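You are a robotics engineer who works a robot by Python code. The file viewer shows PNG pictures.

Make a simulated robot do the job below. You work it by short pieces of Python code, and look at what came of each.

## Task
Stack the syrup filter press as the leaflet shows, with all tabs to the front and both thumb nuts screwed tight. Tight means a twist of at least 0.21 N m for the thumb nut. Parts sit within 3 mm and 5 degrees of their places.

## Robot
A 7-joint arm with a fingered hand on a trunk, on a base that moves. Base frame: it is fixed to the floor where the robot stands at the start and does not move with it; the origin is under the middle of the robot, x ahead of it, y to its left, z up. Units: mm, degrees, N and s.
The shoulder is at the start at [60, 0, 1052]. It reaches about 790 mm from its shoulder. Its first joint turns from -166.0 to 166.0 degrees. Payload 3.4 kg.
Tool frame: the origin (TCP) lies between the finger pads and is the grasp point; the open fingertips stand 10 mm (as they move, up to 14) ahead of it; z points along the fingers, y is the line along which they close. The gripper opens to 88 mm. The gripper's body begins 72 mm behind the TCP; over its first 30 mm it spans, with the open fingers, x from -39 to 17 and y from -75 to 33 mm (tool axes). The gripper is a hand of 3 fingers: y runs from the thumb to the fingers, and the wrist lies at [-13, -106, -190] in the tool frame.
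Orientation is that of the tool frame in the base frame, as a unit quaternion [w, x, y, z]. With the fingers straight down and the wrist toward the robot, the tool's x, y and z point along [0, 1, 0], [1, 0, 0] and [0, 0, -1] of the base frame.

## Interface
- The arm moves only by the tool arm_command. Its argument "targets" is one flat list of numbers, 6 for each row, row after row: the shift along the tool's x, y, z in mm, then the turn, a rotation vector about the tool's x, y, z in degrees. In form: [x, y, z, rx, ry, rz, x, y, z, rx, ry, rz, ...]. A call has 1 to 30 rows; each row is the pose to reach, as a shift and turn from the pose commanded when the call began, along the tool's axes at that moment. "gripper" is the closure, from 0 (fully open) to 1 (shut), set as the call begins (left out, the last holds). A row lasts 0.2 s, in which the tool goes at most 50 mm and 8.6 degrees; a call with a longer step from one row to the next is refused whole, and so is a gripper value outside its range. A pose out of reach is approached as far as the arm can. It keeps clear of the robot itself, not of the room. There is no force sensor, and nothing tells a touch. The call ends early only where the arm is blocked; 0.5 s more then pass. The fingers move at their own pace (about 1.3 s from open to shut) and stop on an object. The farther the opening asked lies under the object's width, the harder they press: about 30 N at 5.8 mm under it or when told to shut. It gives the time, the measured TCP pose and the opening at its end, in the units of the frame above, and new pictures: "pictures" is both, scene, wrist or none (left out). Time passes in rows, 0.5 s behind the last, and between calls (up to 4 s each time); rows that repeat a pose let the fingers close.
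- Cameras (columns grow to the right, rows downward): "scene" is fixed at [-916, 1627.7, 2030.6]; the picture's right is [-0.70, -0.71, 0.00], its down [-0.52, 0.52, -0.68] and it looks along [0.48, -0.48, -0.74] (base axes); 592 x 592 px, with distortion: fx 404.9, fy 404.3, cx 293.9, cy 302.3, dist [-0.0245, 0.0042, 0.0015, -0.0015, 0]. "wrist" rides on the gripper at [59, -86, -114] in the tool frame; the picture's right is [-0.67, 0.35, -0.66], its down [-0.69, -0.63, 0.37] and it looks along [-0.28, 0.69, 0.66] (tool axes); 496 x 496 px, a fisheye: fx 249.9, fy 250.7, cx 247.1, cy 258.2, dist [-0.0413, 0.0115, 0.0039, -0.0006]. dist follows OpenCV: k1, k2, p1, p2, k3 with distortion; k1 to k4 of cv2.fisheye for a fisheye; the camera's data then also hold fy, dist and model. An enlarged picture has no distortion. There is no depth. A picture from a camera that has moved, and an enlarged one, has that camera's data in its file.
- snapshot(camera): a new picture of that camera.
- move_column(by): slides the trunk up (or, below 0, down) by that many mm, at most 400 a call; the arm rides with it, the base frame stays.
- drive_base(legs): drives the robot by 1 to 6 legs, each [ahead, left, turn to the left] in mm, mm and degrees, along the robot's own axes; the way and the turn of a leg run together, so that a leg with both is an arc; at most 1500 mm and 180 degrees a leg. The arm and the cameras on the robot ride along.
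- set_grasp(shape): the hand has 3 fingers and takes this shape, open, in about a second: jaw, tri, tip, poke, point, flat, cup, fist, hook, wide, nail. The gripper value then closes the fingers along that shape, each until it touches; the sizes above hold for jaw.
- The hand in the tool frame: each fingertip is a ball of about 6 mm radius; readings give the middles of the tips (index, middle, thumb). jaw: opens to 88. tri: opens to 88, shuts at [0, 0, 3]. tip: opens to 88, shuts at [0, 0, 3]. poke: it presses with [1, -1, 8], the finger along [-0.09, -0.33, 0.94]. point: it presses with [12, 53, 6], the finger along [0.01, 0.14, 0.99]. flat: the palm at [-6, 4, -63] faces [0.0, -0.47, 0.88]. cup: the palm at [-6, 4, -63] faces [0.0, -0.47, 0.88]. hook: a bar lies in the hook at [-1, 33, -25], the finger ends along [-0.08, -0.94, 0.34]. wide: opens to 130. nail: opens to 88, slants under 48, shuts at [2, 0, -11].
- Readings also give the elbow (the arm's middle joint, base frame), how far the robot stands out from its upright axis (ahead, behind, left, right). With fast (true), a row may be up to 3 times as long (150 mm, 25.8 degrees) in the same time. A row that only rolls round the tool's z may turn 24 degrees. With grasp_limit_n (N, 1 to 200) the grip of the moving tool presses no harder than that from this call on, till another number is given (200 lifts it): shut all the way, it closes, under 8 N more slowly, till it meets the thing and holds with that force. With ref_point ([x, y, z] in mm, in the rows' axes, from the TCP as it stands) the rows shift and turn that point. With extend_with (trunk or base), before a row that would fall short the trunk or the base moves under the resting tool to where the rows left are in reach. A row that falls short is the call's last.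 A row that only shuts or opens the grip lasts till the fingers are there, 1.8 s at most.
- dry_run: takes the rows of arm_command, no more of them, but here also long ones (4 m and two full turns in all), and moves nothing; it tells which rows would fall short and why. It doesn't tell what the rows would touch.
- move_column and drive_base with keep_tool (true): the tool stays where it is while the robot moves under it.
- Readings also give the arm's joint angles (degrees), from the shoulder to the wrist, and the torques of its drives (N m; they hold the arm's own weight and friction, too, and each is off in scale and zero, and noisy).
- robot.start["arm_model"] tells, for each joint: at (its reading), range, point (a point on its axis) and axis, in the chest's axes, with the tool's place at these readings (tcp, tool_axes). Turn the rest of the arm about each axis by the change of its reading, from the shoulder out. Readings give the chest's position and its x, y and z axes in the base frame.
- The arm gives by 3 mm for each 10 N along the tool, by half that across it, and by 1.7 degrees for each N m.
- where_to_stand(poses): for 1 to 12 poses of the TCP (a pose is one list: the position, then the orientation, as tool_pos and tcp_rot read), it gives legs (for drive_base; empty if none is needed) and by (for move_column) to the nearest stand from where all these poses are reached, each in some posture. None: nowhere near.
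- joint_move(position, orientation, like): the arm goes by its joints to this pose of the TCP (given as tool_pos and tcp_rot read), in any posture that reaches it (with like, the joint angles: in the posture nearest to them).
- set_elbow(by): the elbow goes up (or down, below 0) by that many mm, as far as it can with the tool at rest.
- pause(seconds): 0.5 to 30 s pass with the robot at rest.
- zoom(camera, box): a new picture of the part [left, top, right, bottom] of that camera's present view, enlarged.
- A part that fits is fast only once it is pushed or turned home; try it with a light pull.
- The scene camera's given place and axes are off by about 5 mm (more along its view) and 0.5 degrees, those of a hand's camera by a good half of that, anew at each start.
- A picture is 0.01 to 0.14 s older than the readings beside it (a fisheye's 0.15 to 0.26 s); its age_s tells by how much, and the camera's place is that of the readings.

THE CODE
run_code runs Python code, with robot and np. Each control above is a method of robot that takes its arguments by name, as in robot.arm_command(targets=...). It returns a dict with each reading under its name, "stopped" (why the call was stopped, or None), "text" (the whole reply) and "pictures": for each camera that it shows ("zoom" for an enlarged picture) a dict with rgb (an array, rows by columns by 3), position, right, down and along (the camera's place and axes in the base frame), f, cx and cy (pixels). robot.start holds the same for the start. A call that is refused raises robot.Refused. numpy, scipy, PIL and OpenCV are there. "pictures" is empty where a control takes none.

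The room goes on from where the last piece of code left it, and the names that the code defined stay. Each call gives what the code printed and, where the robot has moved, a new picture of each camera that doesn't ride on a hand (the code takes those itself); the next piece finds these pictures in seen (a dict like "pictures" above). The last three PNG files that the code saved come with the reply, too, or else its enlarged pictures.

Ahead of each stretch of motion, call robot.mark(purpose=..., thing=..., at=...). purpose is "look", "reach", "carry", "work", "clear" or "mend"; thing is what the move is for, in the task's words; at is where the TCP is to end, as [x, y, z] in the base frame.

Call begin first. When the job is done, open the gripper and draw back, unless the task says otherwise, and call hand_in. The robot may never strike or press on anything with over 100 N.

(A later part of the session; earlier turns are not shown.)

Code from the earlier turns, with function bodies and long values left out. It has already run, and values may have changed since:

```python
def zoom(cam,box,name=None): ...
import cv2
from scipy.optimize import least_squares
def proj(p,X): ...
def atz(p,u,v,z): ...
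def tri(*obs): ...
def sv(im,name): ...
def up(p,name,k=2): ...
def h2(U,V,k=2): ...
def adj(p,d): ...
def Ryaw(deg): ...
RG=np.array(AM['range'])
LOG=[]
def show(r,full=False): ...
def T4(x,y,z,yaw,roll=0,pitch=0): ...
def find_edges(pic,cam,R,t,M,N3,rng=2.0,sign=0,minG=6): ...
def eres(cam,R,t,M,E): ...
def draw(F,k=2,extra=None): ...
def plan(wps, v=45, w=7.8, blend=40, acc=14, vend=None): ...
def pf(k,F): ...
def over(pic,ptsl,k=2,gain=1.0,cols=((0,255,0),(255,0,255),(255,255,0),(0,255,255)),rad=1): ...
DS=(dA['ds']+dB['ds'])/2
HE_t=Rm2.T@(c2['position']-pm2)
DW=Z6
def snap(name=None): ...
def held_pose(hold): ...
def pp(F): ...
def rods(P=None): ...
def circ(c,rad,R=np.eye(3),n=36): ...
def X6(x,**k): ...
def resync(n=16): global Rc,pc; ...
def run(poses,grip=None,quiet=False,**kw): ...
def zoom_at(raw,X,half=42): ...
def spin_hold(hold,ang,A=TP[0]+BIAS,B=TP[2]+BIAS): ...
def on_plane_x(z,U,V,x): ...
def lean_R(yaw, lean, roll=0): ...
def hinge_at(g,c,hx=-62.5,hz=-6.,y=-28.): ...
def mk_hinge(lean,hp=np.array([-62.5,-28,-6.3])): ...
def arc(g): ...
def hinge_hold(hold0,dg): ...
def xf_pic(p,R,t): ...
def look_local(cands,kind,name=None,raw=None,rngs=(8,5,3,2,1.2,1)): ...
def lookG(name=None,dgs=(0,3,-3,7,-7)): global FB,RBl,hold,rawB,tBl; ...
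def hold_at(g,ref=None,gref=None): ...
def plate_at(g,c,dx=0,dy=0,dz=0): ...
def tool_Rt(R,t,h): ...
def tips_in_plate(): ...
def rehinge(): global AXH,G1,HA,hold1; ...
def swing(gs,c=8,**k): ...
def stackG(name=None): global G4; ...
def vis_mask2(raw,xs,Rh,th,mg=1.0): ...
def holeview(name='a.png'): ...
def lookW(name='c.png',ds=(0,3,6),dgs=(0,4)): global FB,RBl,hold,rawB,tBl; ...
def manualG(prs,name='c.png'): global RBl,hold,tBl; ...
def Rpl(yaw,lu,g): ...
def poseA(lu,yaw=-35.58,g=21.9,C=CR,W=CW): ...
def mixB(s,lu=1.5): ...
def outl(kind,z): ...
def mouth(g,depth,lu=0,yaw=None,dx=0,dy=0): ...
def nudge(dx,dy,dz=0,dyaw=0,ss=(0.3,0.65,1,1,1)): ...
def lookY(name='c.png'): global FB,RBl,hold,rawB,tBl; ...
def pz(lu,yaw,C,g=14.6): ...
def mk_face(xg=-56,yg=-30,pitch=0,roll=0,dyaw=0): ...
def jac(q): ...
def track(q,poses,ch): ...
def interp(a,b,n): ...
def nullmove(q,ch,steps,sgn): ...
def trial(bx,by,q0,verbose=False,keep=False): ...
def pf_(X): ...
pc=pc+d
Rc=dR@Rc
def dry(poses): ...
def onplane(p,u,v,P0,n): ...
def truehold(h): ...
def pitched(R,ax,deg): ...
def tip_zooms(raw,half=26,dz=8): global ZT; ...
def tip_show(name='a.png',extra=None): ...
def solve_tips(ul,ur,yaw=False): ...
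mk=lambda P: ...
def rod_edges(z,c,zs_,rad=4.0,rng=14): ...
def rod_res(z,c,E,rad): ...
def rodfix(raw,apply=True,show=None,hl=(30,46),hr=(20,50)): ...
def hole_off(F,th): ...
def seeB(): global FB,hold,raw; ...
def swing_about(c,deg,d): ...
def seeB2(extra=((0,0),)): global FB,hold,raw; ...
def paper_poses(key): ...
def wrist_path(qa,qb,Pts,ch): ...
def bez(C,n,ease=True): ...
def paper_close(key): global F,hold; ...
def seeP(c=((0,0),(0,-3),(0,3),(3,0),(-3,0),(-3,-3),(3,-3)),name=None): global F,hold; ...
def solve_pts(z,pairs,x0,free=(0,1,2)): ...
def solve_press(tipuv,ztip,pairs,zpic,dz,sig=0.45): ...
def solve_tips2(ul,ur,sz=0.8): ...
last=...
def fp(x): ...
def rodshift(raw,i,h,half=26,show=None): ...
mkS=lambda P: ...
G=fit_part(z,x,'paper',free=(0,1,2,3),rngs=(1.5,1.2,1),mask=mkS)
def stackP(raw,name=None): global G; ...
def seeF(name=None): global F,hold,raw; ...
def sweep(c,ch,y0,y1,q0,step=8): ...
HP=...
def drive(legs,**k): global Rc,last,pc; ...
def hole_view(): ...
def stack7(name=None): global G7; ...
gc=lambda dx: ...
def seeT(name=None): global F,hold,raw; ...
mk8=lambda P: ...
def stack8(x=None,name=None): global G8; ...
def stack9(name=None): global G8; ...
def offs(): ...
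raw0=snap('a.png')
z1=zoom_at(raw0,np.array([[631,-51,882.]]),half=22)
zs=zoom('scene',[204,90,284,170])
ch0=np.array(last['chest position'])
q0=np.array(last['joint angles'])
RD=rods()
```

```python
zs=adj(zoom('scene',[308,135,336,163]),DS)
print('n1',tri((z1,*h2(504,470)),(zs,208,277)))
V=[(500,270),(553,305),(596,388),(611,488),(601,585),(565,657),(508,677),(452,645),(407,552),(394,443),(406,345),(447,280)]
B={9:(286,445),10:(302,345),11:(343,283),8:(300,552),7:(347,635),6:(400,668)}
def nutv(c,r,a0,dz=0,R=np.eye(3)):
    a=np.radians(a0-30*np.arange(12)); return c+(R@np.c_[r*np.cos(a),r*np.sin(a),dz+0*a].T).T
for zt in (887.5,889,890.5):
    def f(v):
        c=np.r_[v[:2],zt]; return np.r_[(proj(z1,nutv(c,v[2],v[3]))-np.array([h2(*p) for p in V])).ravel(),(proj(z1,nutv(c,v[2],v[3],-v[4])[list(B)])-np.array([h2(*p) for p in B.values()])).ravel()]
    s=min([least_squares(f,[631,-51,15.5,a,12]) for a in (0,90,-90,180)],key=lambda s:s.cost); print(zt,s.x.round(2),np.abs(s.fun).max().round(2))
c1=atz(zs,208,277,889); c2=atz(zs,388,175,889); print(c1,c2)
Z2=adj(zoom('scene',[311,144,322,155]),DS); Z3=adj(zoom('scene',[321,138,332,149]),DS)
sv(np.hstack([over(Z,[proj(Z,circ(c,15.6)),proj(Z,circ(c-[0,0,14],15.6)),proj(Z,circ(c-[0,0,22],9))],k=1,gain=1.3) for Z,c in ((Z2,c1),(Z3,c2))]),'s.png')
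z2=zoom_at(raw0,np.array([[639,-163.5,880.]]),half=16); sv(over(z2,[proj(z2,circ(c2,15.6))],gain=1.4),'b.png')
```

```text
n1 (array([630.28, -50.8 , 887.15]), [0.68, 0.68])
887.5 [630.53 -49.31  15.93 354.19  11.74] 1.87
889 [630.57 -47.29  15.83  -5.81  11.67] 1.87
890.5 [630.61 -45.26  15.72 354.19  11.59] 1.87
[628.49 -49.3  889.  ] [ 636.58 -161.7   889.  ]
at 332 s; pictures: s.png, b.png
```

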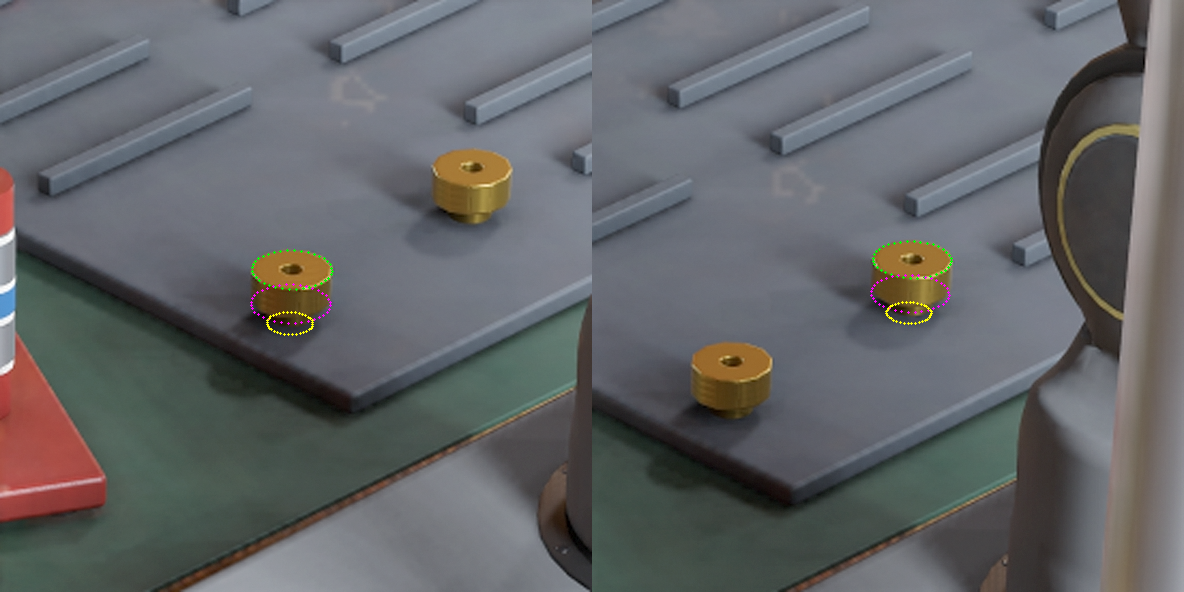

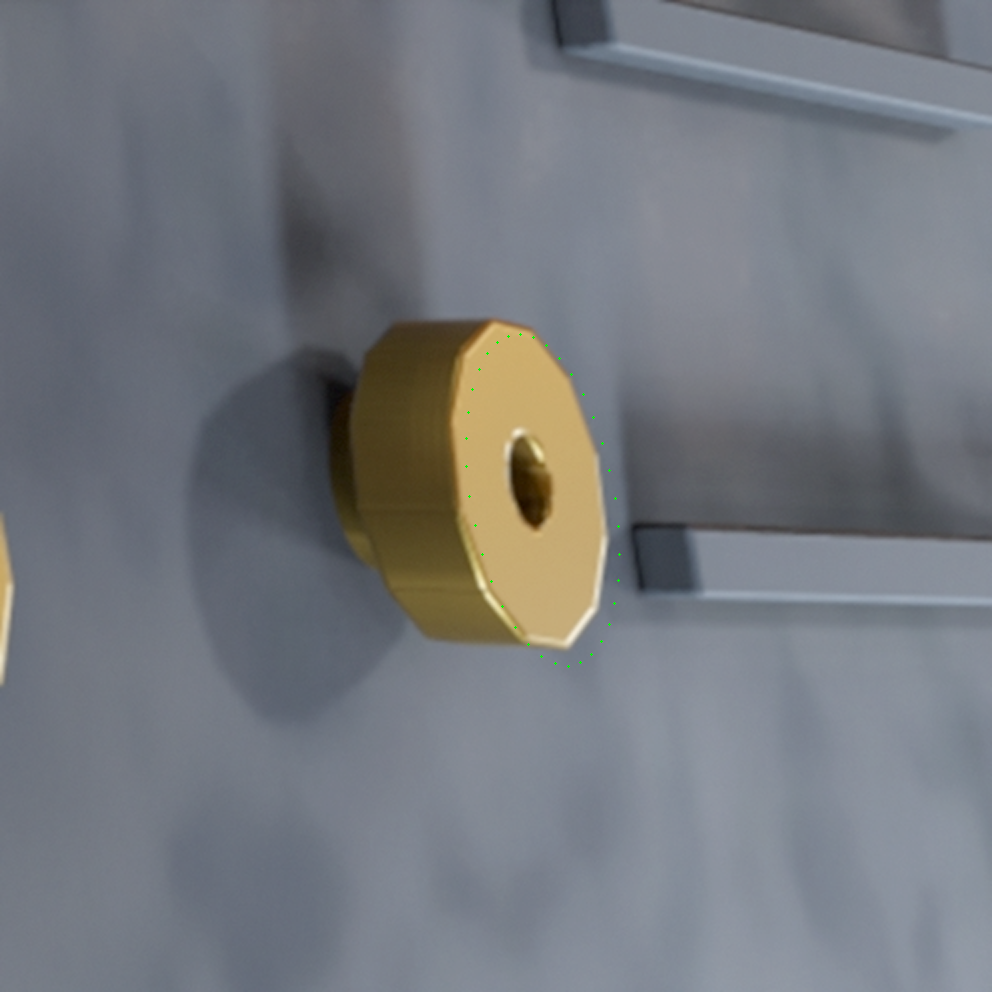

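```python
N1=np.array([630.4,-50.0,887.3]); NT=np.array([-1.8,1.9,-2.0])  # nut top in the tool frame as the camera should see it
Rg=Ryaw(69.2); pg=N1-Rg@NT; print(pg)
wl=[(pc+[0,0,42],Rc),(pg+[0,0,135],Rg)]
ps=plan(wl,v=40,acc=12,blend=[14]); print(len(ps),dry(ps))
T=track(q0,ps,ch0)
for (p,R),(q,e) in zip(ps,T): print(p.round(0),q.round(0),round(e,1))
q=T[-1][0]; ps2=interp((pg+[0,0,45],Rg),(pg,Rg),3)+interp((pg,Rg),(pg+[0,0,100],Rg),3)+interp((pg+[0,0,100],Rg),(RD[0]+[0,0,40],Ryaw(130)),6)
for (p,R),(q,e) in zip(ps2,track(q,ps2,ch0-[0,0,90])): print(p.round(0),q.round(0),round(e,1))
```

```text
[628.04 -51.14 885.3 ]
16 every row is in reach
[ 687.  163. 1016.] [ -1.   3.  29. 124. -51.  45.  90.] 0.0
[ 687.  162. 1039.] [ -1.  -0.  29. 122. -46.  47.  84.] 0.0
[ 683.  148. 1044.] [  1.  -6.  26. 126. -41.  40.  72.] 0.0
[ 679.  131. 1042.] [  2. -10.  22. 131. -34.  32.  57.] 0.0
[ 674.  113. 1040.] [ -0. -13.  13. 134. -24.  25.  37.] 0.0
[ 669.   96. 1038.] [ -7. -14.   1. 136. -11.  22.  13.] 0.0
[ 664.   79. 1036.] [-16. -16. -14. 137.   1.  21. -11.] 0.0
[ 660.   62. 1034.] [-25. -17. -29. 137.  12.  23. -33.] 0.0
[ 655.   45. 1032.] [-32. -17. -42. 136.  19.  28. -52.] 0.0
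[ 650.   28. 1030.] [-39. -17. -53. 134.  24.  34. -67.] 0.0
[ 645.   11. 1028.] [-45. -15. -64. 130.  28.  41. -81.] 0.0
[ 641.   -6. 1026.] [-53. -11. -77. 127.  32.  49. -94.] 0.0
[ 636.  -23. 1024.] [ -72.   -9. -101.  122.   33.   57. -104.] 0.0
[ 632.  -38. 1022.] [ -78.  -17. -106.  119.   24.   60. -104.] 0.0
[ 629.  -47. 1021.] [ -81.  -20. -109.  116.   20.   62. -106.] 0.0
[ 628.  -51. 1020.] [ -82.  -22. -110.  115.   18.   64. -106.] 0.0
[628. -51. 915.] [ -84.  -24. -112.  116.   17.   61. -106.] 0.0
[628. -51. 900.] [ -86.  -26. -114.  117.   15.   59. -107.] 0.0
[628. -51. 885.] [ -88.  -28. -116.  117.   14.   56. -107.] 0.0
[628. -51. 919.] [ -84.  -23. -111.  116.   17.   62. -106.] 0.0
[628. -51. 952.] [ -79.  -19. -107.  113.   20.   68. -106.] 0.0
[628. -51. 985.] [ -75.  -15. -103.  109.   24.   74. -105.] 0.0
[643.  -6. 991.] [ -85.  -18. -103.  107.   20.   75. -104.] 0.0
[658.  39. 998.] [ -98.  -22. -104.  103.   16.   76. -101.] 0.0
[ 673.   84. 1004.] [-112.  -28. -107.   97.   10.   79.  -98.] 0.0
[ 687.  129. 1010.] [-127.  -34. -110.   88.    5.   83.  -96.] 0.0
[ 702.  174. 1016.] [-143.  -41. -112.   77.   -0.   89.  -95.] 0.0
[ 717.  219. 1022.] [-159.  -49. -115.   61.   -6.   97.  -95.] 0.0
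at 332 s; pictures: scene
```

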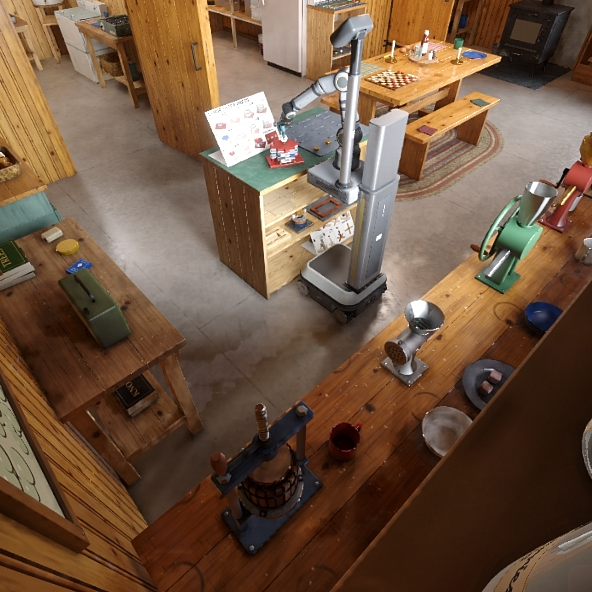

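```python
robot.mark(purpose='clear',thing='red top plate',at=[float(v) for v in pc+[0,0,42]])
run([(pc,Rc)],grip=0.48)
robot.mark(purpose='reach',thing='first thumb nut',at=[float(v) for v in pg])
ps=plan(wl,v=40,acc=12,blend=[14]); run(ps)
print(last['chest position'],last['elbow'])
raw=snap('a.png')
```

```text
t 333.0 pos [687.6, 161.4, 1003.8] yaw -26.64 z-axis [-0.0094, -0.0457, -0.9989] grip 44.8 stop None
   tips [[5.6, 28.6, 2.9], [-8.8, 29.2, 2.7], [-0.2, -30.1, 2.0]] q [-1.9, 4.1, 28.9, 124.7, -53.3, 44.3, 93.1] tq [-0.29, -5.11, 0.49, -5.36, -0.29, 0.04, 0.0]
   meas-cmd [ 0.11 -1.34 -0.02] [ 0.03 -0.12  0.1 ] rows 1
t 336.7 pos [629.1, -53.6, 1019.6] yaw 69.38 z-axis [0.0007, 0.0039, -1.0] grip 44.6 stop None
   tips [[5.6, 28.6, 2.9], [-8.8, 29.2, 2.7], [-0.5, -30.0, 2.9]] q [-25.6, 22.1, -69.2, 114.1, 54.1, 84.1, -133.9] tq [0.21, -4.49, -1.05, -4.98, 0.08, 0.48, -0.05]
   meas-cmd [ 1.06 -2.46 -0.7 ] [ 0.23 -0.04  0.18] rows 16
[254.8, 50.8, 1102.2] [428.2, 67.5, 1339.7]
at 337 s; pictures: scene, a.png
```

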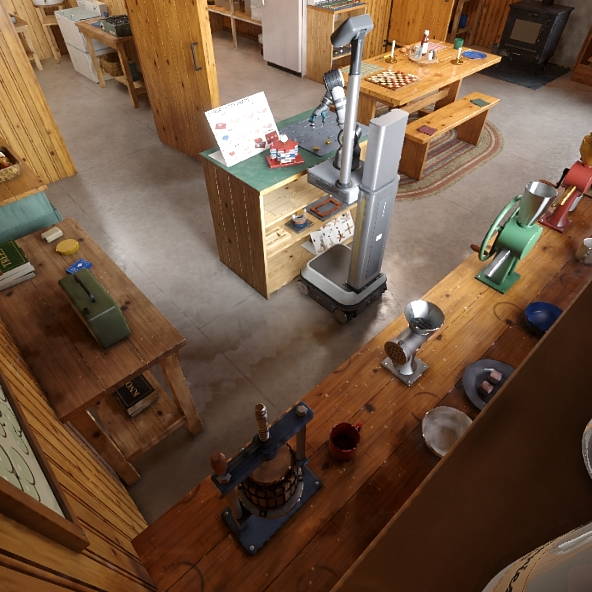

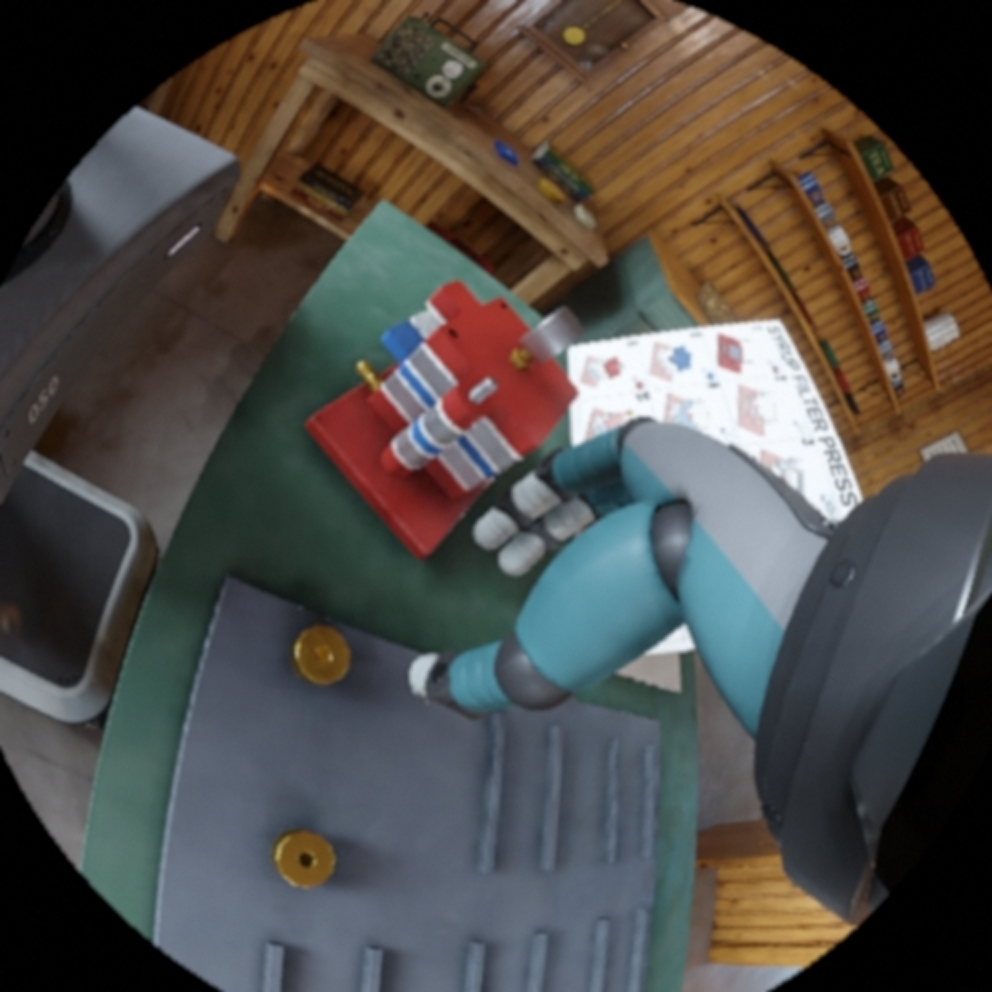

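```python
RN=16.0; AP=RN*np.cos(np.pi/12)
def nut_model(cam,R,t):
    M=[];N=[]
    for k in range(12):
        a=np.radians(30*k); n=np.array([np.cos(a),np.sin(a),0]); tg=np.array([-n[1],n[0],0])
        f=(R@n)@(cam['position']-(t+R@n*AP))/np.linalg.norm(cam['position']-t)
        for s in (-2.6,0,2.6):
            if f<0.25: M.append(n*AP+tg*s+[0,0,-0.15]); N.append(n)
            else:
                M.append(n*(AP-0.2)+tg*s); N.append(n)
            if f>0.15: M.append(n*AP+tg*s+[0,0,-12]); N.append(n)
    return np.array(M),np.array(N)
def fit_nut(pic,x0,free=(0,1,2,3),rngs=(3,2,1.2,0.8),sig=None,mask=None):
    x=X6(x0); xp=x.copy(); free=list(free)
    for it,rng in enumerate(rngs):
        R,t=T4(*x); M,N3=nut_model(pic,R,t)
        if mask is not None: m=mask((R@M.T).T+t); M=M[m];N3=N3[m]
        E=find_edges(pic,pic,R,t,M,N3,rng,0,1.0)
        def f(v):
            y=x.copy();y[free]=v; r=eres(pic,*T4(*y),M,E)/np.maximum(E[:,5],1.0)
            return r if sig is None else np.r_[r,0.2*(v-xp[free])/np.array(sig)]
        s=least_squares(f,x[free],loss='cauchy' if it else 'soft_l1',f_scale=max(0.12,rng/8)); x[free]=s.x
    r=s.fun[:len(E)]; ok=np.abs(r)<0.4
    return dict(x=x,M=M,E=E[ok],pic=pic,n=int(ok.sum()),rms=float(np.sqrt(np.mean(r[ok]**2))),r=r[ok],cam=pic,b=0)
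def find_nut(raw,x0,spread=3,free=(0,1,2,3),sig=None,phases=(0,10,20),mask=None,dzs=(0,),quiet=False):
    x0=X6(x0); pic=zoom_at(raw,circ(x0[:3]-[0,0,5],RN+spread+4),half=16); best=None
    for dx,dy in ((0,0),(1,0),(-1,0),(0,1),(0,-1)) if spread else ((0,0),):
        for ph in phases:
          for dz in dzs:
            try: g=fit_nut(pic,x0+[dx*spread,dy*spread,dz,ph,0,0],free,sig=sig,mask=mask)
            except Exception as e: continue
            if best is None or g['n']-60*g['rms']>best['n']-60*best['rms']: best=g
    best['raw']=raw
    if not quiet: pf('nut',best)
    return best
g1=find_nut(raw,[*N1,9.2],free=(0,1,3)); g2=find_nut(raw,[638,-163,887.3,0],free=(0,1,3))
r=robot.move_column(by=-90); d=np.array(r['tool_pos'])-np.array(last['tool_pos']); print(d); pc=pc+d; last=r; LOG.append(r); resync(); show(r)
raw=snap(); g3=find_nut(raw,g1['x'],free=(0,1,2,3)); g3b=find_nut(raw,g1['x'],free=(0,1,3)); g4=find_nut(raw,g2['x'],free=(0,1,2,3))
sv(np.hstack([draw(g3,1),draw(g4,1)]),'b.png')
```

```text
nut [631.31 -47.58 887.3    9.55   0.     0.  ] n 48 rms 0.12 bias 0.00
nut [ 640.02 -159.87  887.3    24.85    0.      0.  ] n 46 rms 0.17 bias 0.00
[ -1.7   1.2 -87.8]
resync 16 [ 1.6  -2.44 -1.91  0.07 -0.01 -0.04] rms 0.27008235673252 tips [5.0, 29.0, 3.1, -9.1, 29.1, 3.2, -0.1, -29.9, 3.2]
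t 338.4 pos [627.4, -52.4, 931.8] yaw 69.27 z-axis [0.0004, 0.002, -1.0] grip 44.6 stop None
   tips [[5.6, 28.6, 2.9], [-8.8, 29.2, 2.7], [-0.5, -30.0, 2.9]] q [-26.3, 22.0, -70.0, 114.0, 54.0, 84.3, -133.6] tq [0.26, -4.35, -0.87, -4.26, 0.14, 0.3, -0.07]
nut [631.43 -47.77 886.66  38.95   0.     0.  ] n 43 rms 0.11 bias 0.00
nut [631.09 -48.07 887.3    8.55   0.     0.  ] n 49 rms 0.17 bias 0.00
nut [ 638.67 -159.74  887.68   25.37    0.      0.  ] n 40 rms 0.10 bias 0.00
at 338 s; pictures: scene, b.png
```

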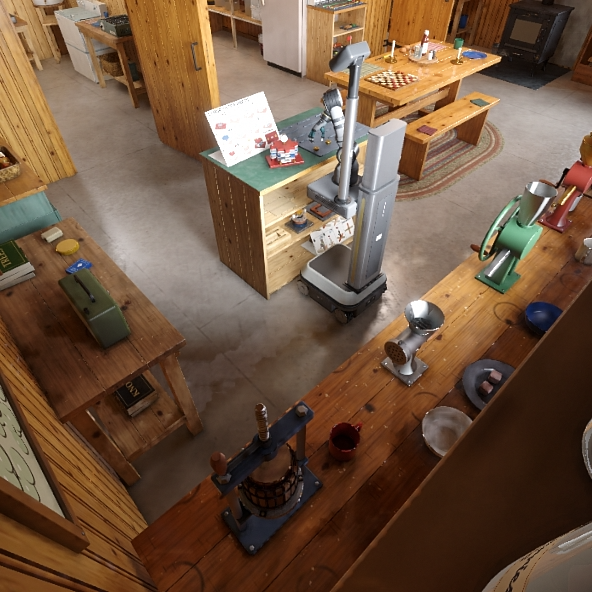

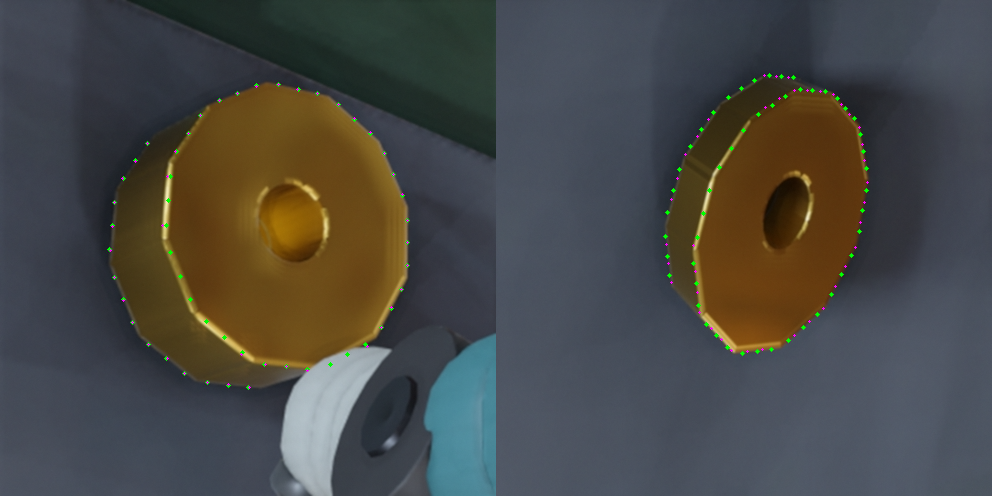

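```python
N1=np.array([631.3,-47.9,887.0]); N2=np.array([639.3,-159.8,887.3]); NT=np.array([-1.8,1.5,-2.0]); Rg=Ryaw(69.0); pg=N1-Rg@NT
ps=plan([(pg+[0,0,18],Rg,20),(pg,Rg,8)],acc=8,blend=[10]); run(ps+ps[-1:])
raw=snap(); g=find_nut(raw,[*N1,9],spread=1.5,free=(0,1,2,3),phases=(0,)); print('in tool',Rc.T@(g['x'][:3]-pc)); sv(draw(g),'b.png')
```

```text
t 339.7 pos [629.7, -49.7, 884.5] yaw 69.27 z-axis [0.0007, 0.0039, -1.0] grip 44.6 stop None
   tips [[5.6, 28.6, 2.9], [-8.8, 29.2, 2.7], [-0.5, -30.0, 2.9]] q [-21.0, 27.8, -63.5, 117.1, 59.6, 80.7, -140.2] tq [-0.1, -5.22, -1.22, -3.77, 0.12, 0.36, -0.04]
   meas-cmd [ 0.62 -1.04 -0.5 ] [ 0.23 -0.04  0.27] rows 6
nut [627.2  -48.9  891.54  24.89   0.     0.  ] n 12 rms 0.12 bias 0.00
in tool [ 1.67 -0.9  -6.54]
at 340 s; pictures: scene, b.png
```

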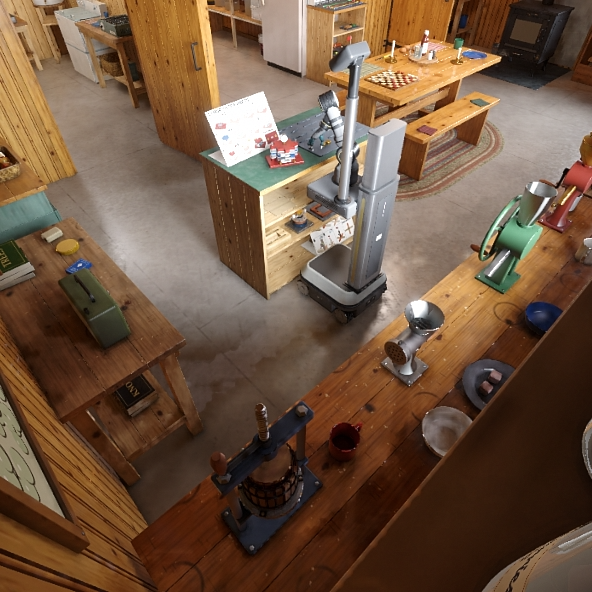

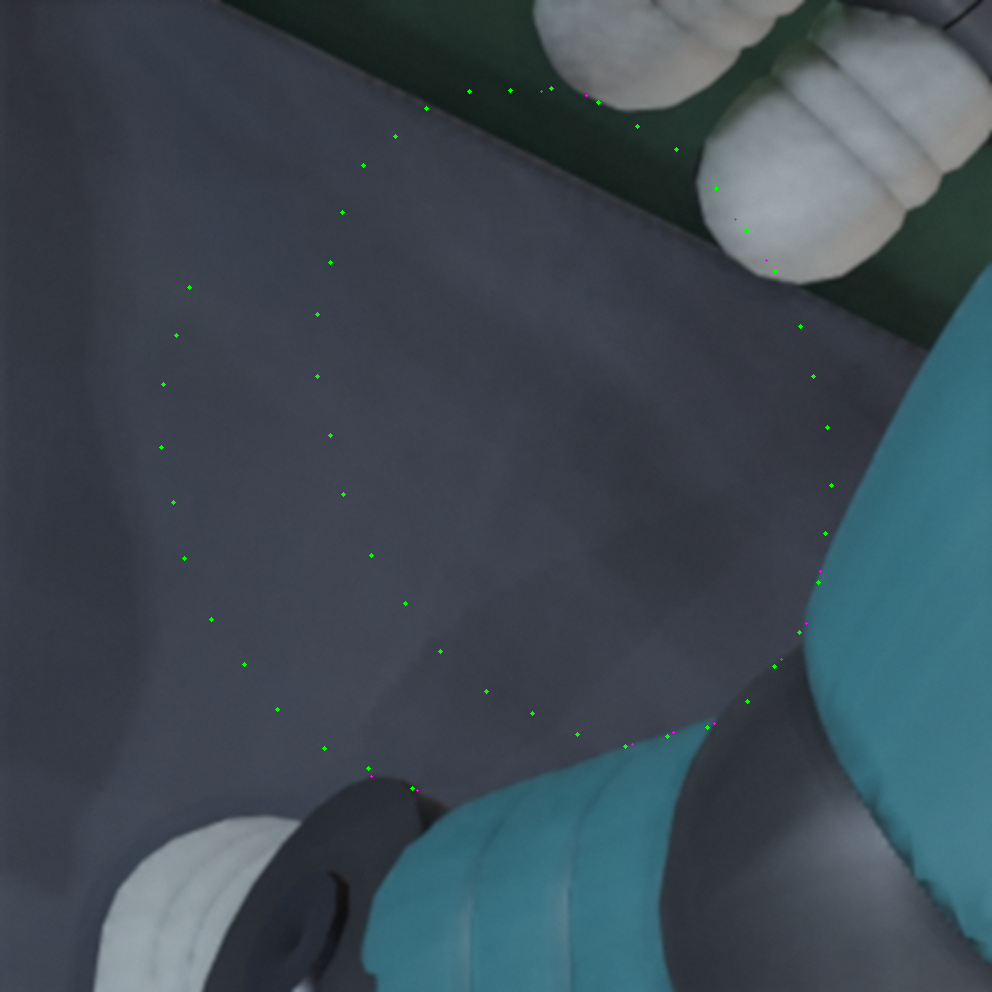

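```python
raw=snap('a.png'); zs=adj(zoom('scene',[290,110,350,170],'s.png'),DS); print(last['text'])
```

```text
clock: 339.7
tool_pos: [629.7, -49.7, 884.5]
tcp_rot: [0.0, 0.18, 0.984, 0.002]
grip_width: 44.6
shape: jaw
fingertips: [[5.6, 28.6, 2.9], [-8.8, 29.2, 2.7], [-0.5, -30.0, 2.9]]
joint angles: [-21.0, 27.8, -63.5, 117.1, 59.6, 80.7, -140.2]
joint torques: [-0.1, -5.22, -1.22, -3.77, 0.12, 0.36, -0.04]
elbow: [450.6, 68.6, 1235.6]
joints allow a turn about the tool's z of: [80.0, -140.0]
trunk travel left (down, up): [-484.0, 106.0]
robot x, y, heading: [252.5, 47.5, -0.2]
stands out: [411.0, 265.0, 269.0, 268.0]
chest position: [254.8, 50.7, 1009.1]
chest axes: [[1.0, -0.0055, 0.0003], [0.0055, 1.0, -0.0004], [-0.0003, 0.0004, 1.0]]
at 340 s; pictures: a.png, s.png
```

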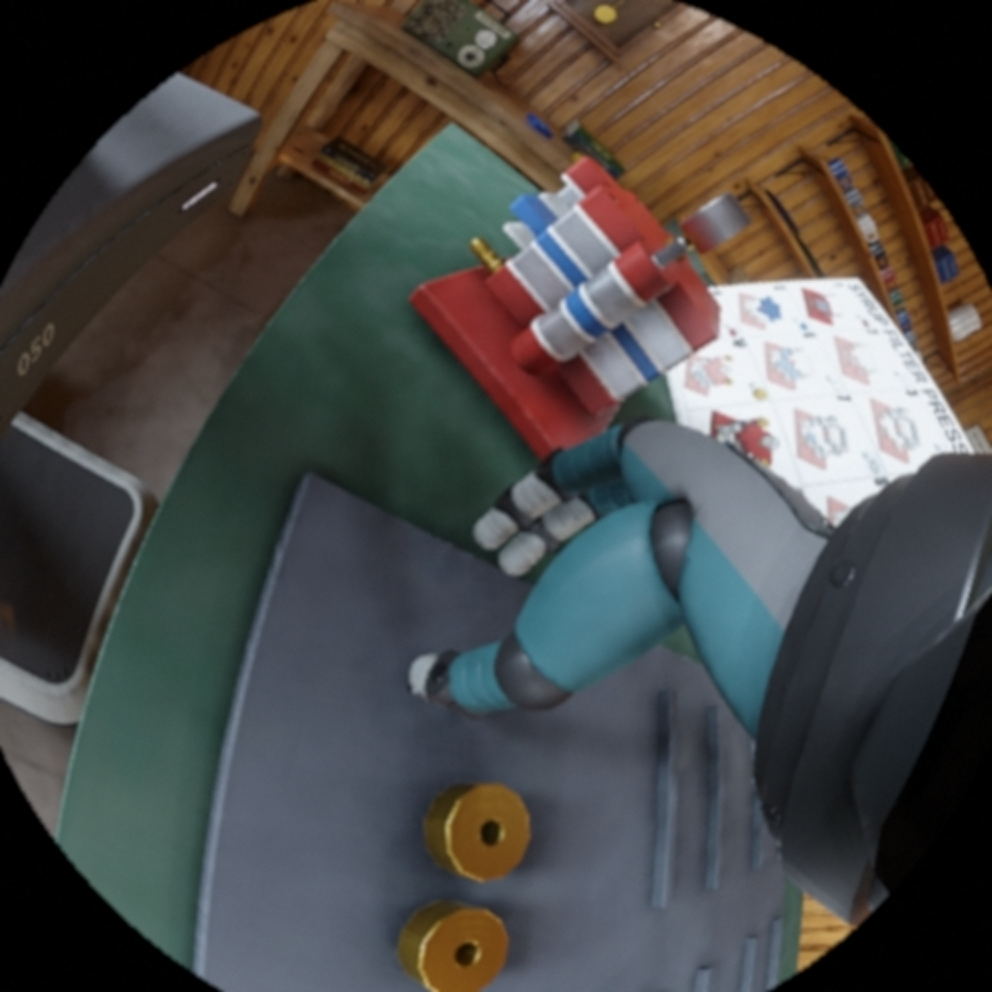

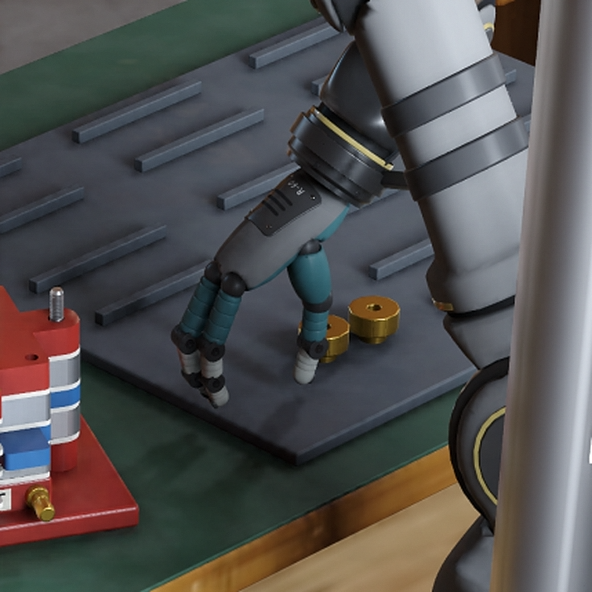

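```python
ca=atz(raw,*h2(490,831),887); cb=atz(raw,*h2(467,953),887); print(ca,cb)
ga=find_nut(raw,[*ca,0],spread=1.5,free=(0,1,2,3)); gb=find_nut(raw,[*cb,0],spread=1.5,free=(0,1,3))
sv(np.hstack([draw(ga,1),draw(gb,1)]),'b.png')
zs=adj(zoom('scene',[266,122,310,166],'s.png'),DS); print(proj(zs,rods()))
```

```text
[ 641.58 -119.21  887.  ] [ 637.43 -159.    887.  ]
nut [ 642.83 -119.91  886.63    8.45    0.      0.  ] n 38 rms 0.15 bias 0.00
nut [ 637.63 -159.61  887.     -2.79    0.      0.  ] n 40 rms 0.12 bias 0.00
[[ 78.84 276.9 ]
 [392.57 232.58]]
at 340 s; pictures: b.png, s.png
```

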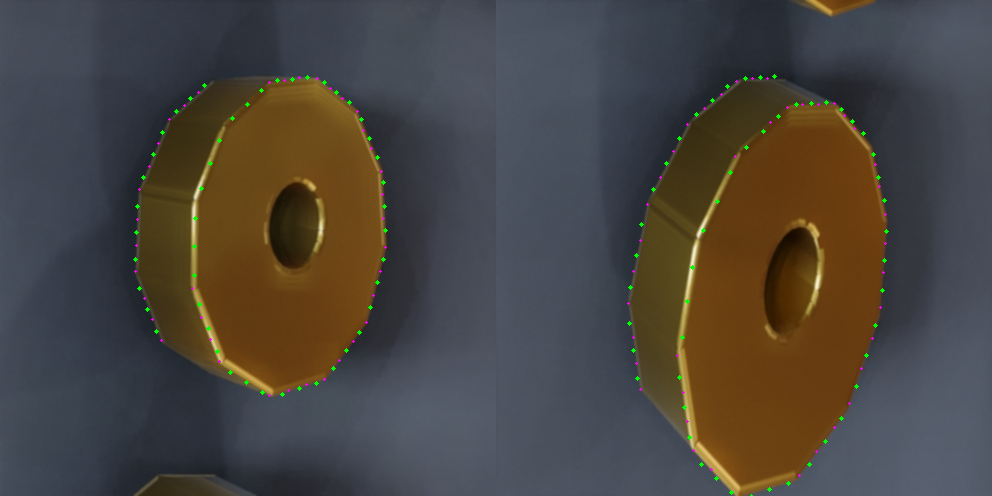

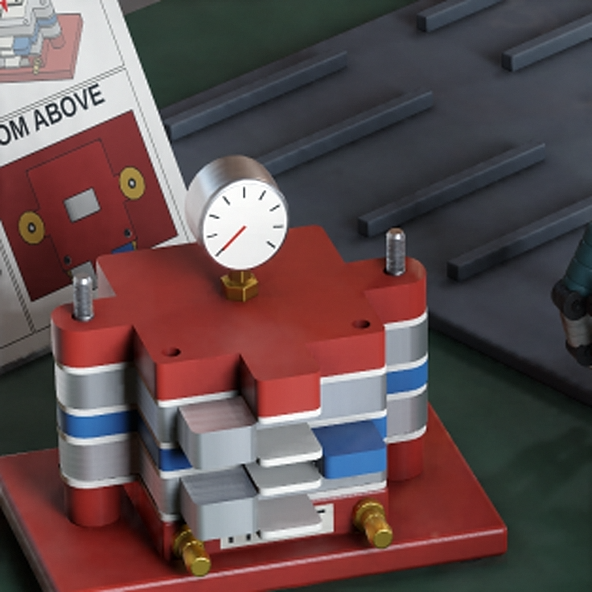

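```python
N1=np.array([642.7,-119.8,886.9]); Rg=Ryaw(8.45); pg=N1-Rg@NT
wl=[(pc+[0,0,32],Rc,16),(pg+[0,0,32],Rg),(pg+[0,0,20],Rg,10)]
ps=plan(wl,v=30,acc=10,blend=[10,8]); print(dry(ps),[ (p.round(0).tolist()) for p,R in ps])
robot.mark(purpose='mend',thing='first thumb nut',at=[float(v) for v in pg])
run(ps+ps[-1:]); raw=snap('a.png'); g=find_nut(raw,[*N1,8.45],spread=1.5,free=(0,1,2,3),phases=(0,)); print('in tool',Rc.T@(g['x'][:3]-pc)); sv(draw(g,1),'b.png')
```

```text
every row is in reach [[629.0, -49.0, 894.0], [629.0, -49.0, 910.0], [630.0, -55.0, 917.0], [632.0, -63.0, 917.0], [633.0, -72.0, 917.0], [634.0, -80.0, 917.0], [636.0, -89.0, 917.0], [637.0, -98.0, 917.0], [639.0, -106.0, 917.0], [640.0, -114.0, 917.0], [641.0, -118.0, 912.0], [641.0, -118.0, 905.0]]
t 343.2 pos [643.8, -116.3, 903.7] yaw 8.60 z-axis [0.0002, -0.0028, -1.0] grip 44.6 stop None
   tips [[5.6, 28.6, 2.9], [-8.8, 29.2, 2.7], [-0.5, -30.0, 2.9]] q [-43.3, 19.8, -89.7, 129.5, 72.6, 50.4, -101.5] tq [-0.5, -2.97, -0.89, -4.44, 0.19, 0.07, -0.06]
   meas-cmd [ 2.85  1.94 -1.2 ] [-0.16 -0.01  0.15] rows 13
nut [ 643.36 -122.48  887.37    7.92    0.      0.  ] n 34 rms 0.09 bias 0.00
in tool [-4.55  1.76 17.53]
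at 343 s; pictures: scene, a.png, b.png
```

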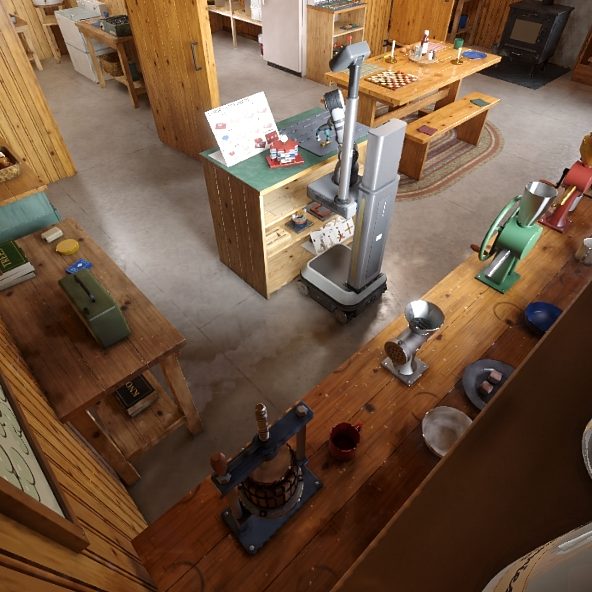

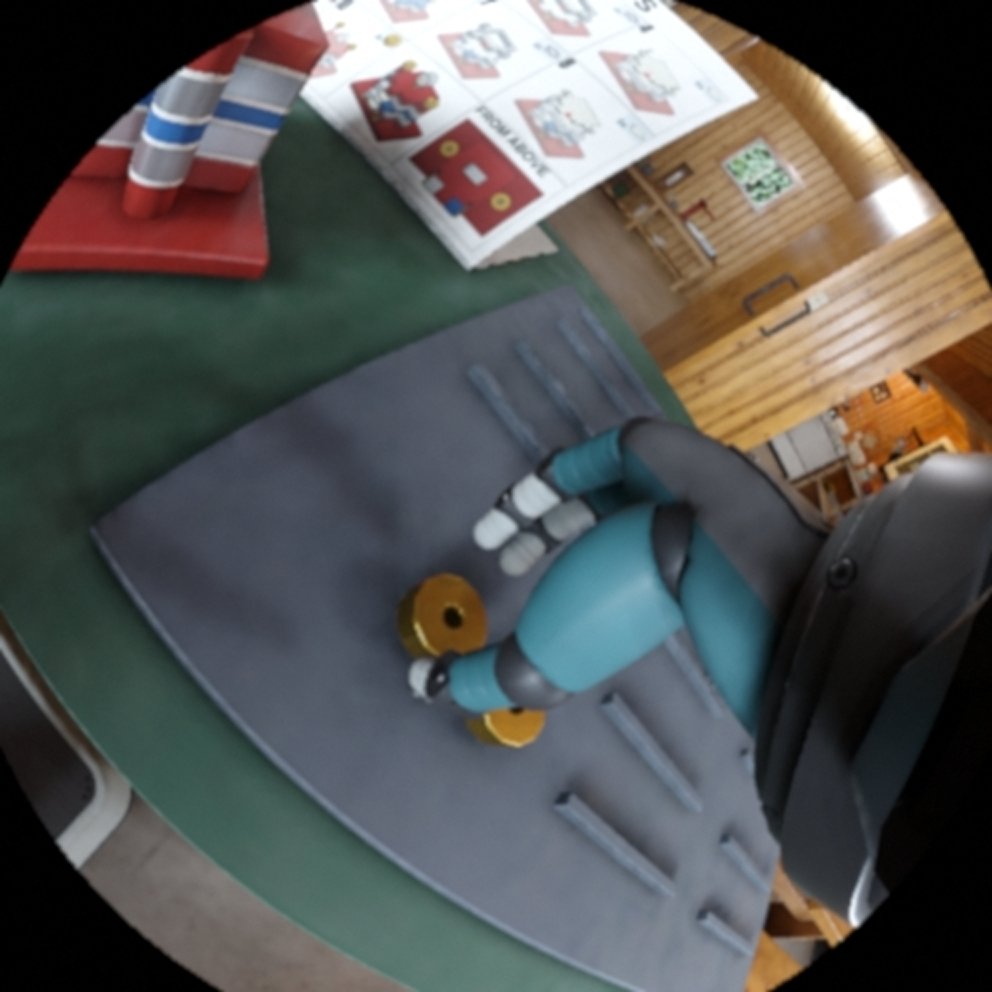

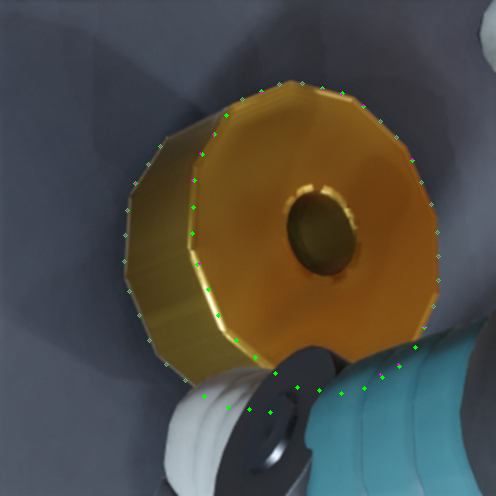

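```python
N1=g['x'][:3].copy(); pg=N1-Rg@NT
robot.mark(purpose='reach',thing='first thumb nut',at=[float(v) for v in pg])
ps=plan([(pg,Rg,9)],acc=7); run(ps+ps[-1:])
def nut_in_tool(g): 
    R,t=T4(*g['x']); return Rc.T@(t-pc),Rc.T@R
raw=snap(); g=find_nut(raw,[*N1,8.2],spread=1.5,free=(0,1,2,3),phases=(0,)); o=nut_in_tool(g)[0]; print('in tool',o); im0=draw(g,1)
if g['n']>22 and np.linalg.norm(o-NT)<3:
    run([(pc,Rc)]*2,grip=1.0,grasp_limit_n=15)
    raw=snap(); g=find_nut(raw,g['x'],spread=1.5,free=range(6),phases=(0,),sig=(9,9,9,9,3,3)); print('in tool',nut_in_tool(g)[0])
sv(np.hstack([im0,draw(g,1)]),'b.png')
```

```text
t 344.2 pos [643.1, -119.0, 885.3] yaw 8.60 z-axis [0.0015, -0.0013, -1.0] grip 44.6 stop None
   tips [[5.6, 28.6, 2.9], [-8.8, 29.2, 2.7], [-0.5, -30.0, 2.9]] q [-34.8, 21.0, -81.0, 130.1, 76.6, 49.5, -106.0] tq [-0.65, -3.4, -1.1, -4.22, 0.16, 0.1, -0.04]
   meas-cmd [ 1.48  1.92 -0.07] [-0.07 -0.09  0.15] rows 4
nut [ 643.17 -122.83  886.6     7.67    0.      0.  ] n 36 rms 0.09 bias 0.00
in tool [-2.12  1.26 -1.23]
t 346.0 pos [643.0, -119.0, 885.1] yaw 8.60 z-axis [-0.0013, -0.0015, -1.0] grip 24.0 stop None
   tips [[5.3, 16.0, 2.1], [-8.6, 17.2, 3.2], [-0.7, -17.9, 1.8]] q [-34.8, 21.0, -81.0, 130.1, 76.6, 49.5, -106.1] tq [-0.3, -3.58, -1.28, -5.0, 0.17, 0.23, 0.01]
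   meas-cmd [ 1.38  1.92 -0.27] [-0.09  0.07  0.15] rows 2
nut [ 644.35 -123.97  886.56    5.69   -0.04   -0.72] n 30 rms 0.15 bias 0.00
in tool [-3.42  2.26 -1.19]
at 346 s; pictures: scene, b.png
```

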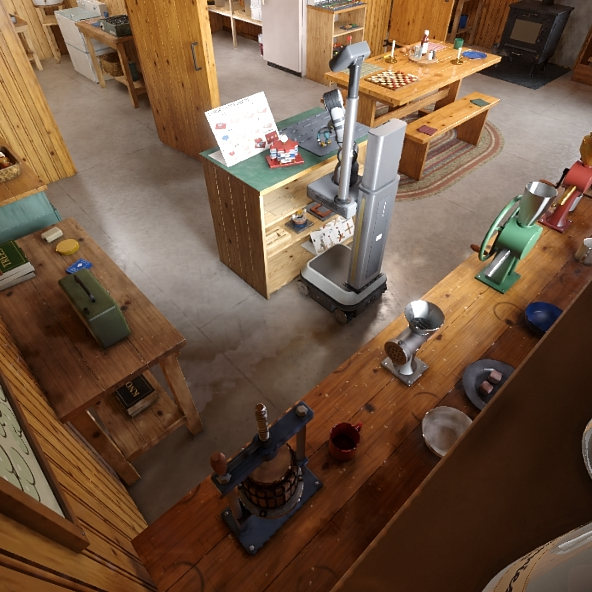

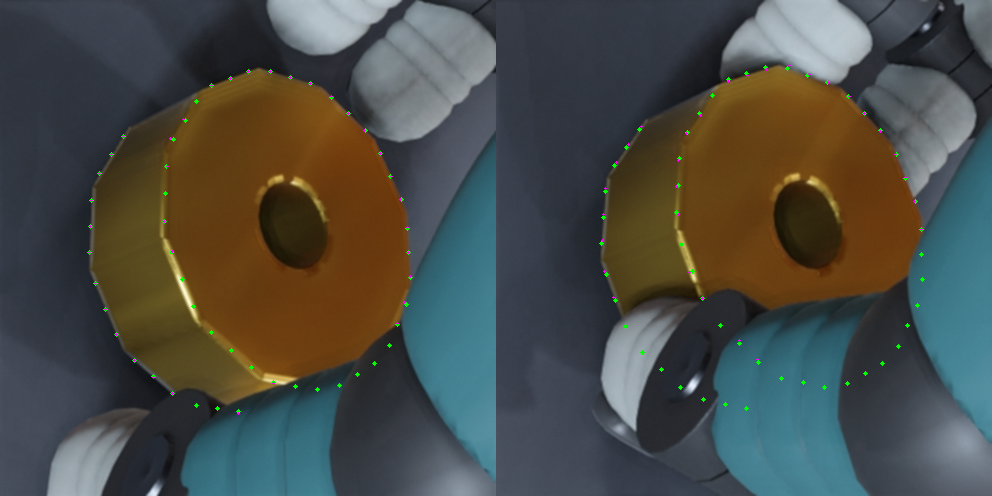

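```python
HN=19.5
def thumbmask(X):
    Y=(X-pc)@Rc; return (Y[:,1]>-6.5)|((Y[:,0]>9)&(Y[:,1]>-9))
def seeN(name=None,x0=None,spread=1.5,tilt=2.0,phases=(0,10,-10)):
    global G,raw,nh
    raw=snap(); G=find_nut(raw,held_pose(nh) if x0 is None else x0,spread=spread,free=range(6),phases=phases,sig=(9,9,9,9,tilt,tilt),mask=thumbmask); nh=nut_in_tool(G); print('   in tool',nh[0].round(2))
    if name: sv(draw(G),name)
    return G
nh=nut_in_tool(g); seeN()
def nut_pose(c,yaw):   # tool pose that puts the held nut's top centre at c
    R=Ryaw(yaw); return np.array(c,float)-R@nh[0],R
RD=rods(); tg=nut_pose(RD[0]+[0,0,HN+9],125)
wl=[(pc+[0,0,60],Rc),(np.array([668,40,1058.]),Ryaw(62)),(np.r_[tg[0][:2],1062],tg[1]),(tg[0],tg[1],14)]
ps=plan(wl,v=40,acc=10,blend=[30,70,22]); print(len(ps),dry(ps)); print([(p.round(0).tolist()) for p,R in ps])
st=[(tg[0]-[0,0,12],Ryaw(y)) for y in np.arange(125,-71,-13)]; print(dry(ps[::2]+ps[-1:]+st))
```

```text
nut [ 643.93 -123.91  886.93    6.34    0.53   -1.66] n 25 rms 0.12 bias 0.00
   in tool [-3.29  1.85 -1.56]
22 every row is in reach
[[642.0, -121.0, 895.0], [642.0, -121.0, 914.0], [642.0, -116.0, 942.0], [646.0, -95.0, 964.0], [650.0, -72.0, 980.0], [653.0, -49.0, 996.0], [657.0, -26.0, 1012.0], [661.0, -3.0, 1028.0], [665.0, 19.0, 1042.0], [669.0, 42.0, 1052.0], [674.0, 63.0, 1058.0], [680.0, 85.0, 1059.0], [686.0, 106.0, 1060.0], [692.0, 127.0, 1060.0], [697.0, 148.0, 1060.0], [703.0, 170.0, 1061.0], [709.0, 190.0, 1061.0], [713.0, 207.0, 1061.0], [715.0, 215.0, 1045.0], [715.0, 215.0, 1031.0], [715.0, 215.0, 1017.0], [715.0, 215.0, 1009.0]]
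every row is in reach
at 346 s; pictures: scene, 1431_zoom.png
```

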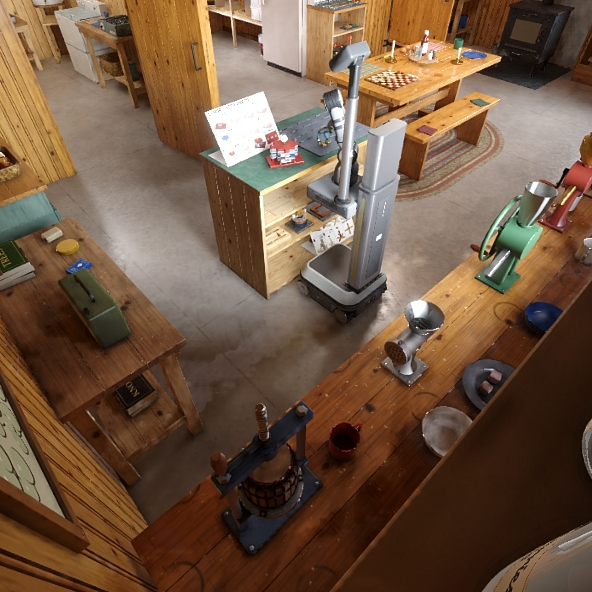

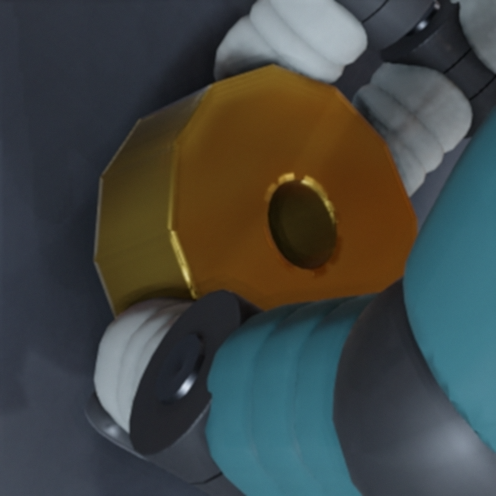

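```python
tg=nut_pose(RD[0]+[0,0,HN+22],125)
wl=[(pc+[0,0,60],Rc),(np.array([668,40,1058.]),Ryaw(62)),(np.r_[tg[0][:2],1062],tg[1]),(tg[0],tg[1],14)]
ps=plan(wl,v=40,acc=10,blend=[30,70,20])
robot.mark(purpose='carry',thing='first thumb nut',at=[float(v) for v in tg[0]-[0,0,24]])
run(ps+ps[-1:]*2); print(last['elbow'],last['chest position'],last["joints allow a turn about the tool's z of"]); seeN(); up(raw,'a.png')
Z=zoom_at(raw,np.array([RD[0],RD[0]+[0,0,35],RD[0]-[0,0,30]]),half=50)
sv(over(Z,[proj(Z,circ(RD[0],2.8)),proj(Z,circ(RD[0]-[0,0,17],4.5))]),'b.png')
```

```text
t 351.1 pos [716.5, 215.1, 1022.9] yaw 124.91 z-axis [-0.0019, -0.0006, -1.0] grip 23.7 stop None
   tips [[5.8, 16.7, 3.1], [-8.6, 17.2, 3.2], [-0.7, -17.9, 1.8]] q [-35.8, 37.9, -42.8, 64.3, 55.0, 108.4, -123.2] tq [-0.38, -9.47, -1.21, -5.14, 0.16, 0.4, 0.0]
   meas-cmd [ 1.17 -0.27  0.96] [-0.03  0.11 -0.09] rows 23
[475.0, 131.9, 1200.1] [255.0, 51.2, 1009.1] [230.0, -20.0]
nut [ 717.25  220.75 1021.26  150.59   -0.6    -2.27] n 26 rms 0.10 bias 0.00
   in tool [-4.66  3.3   0.68]
at 351 s; pictures: scene, a.png, b.png
```

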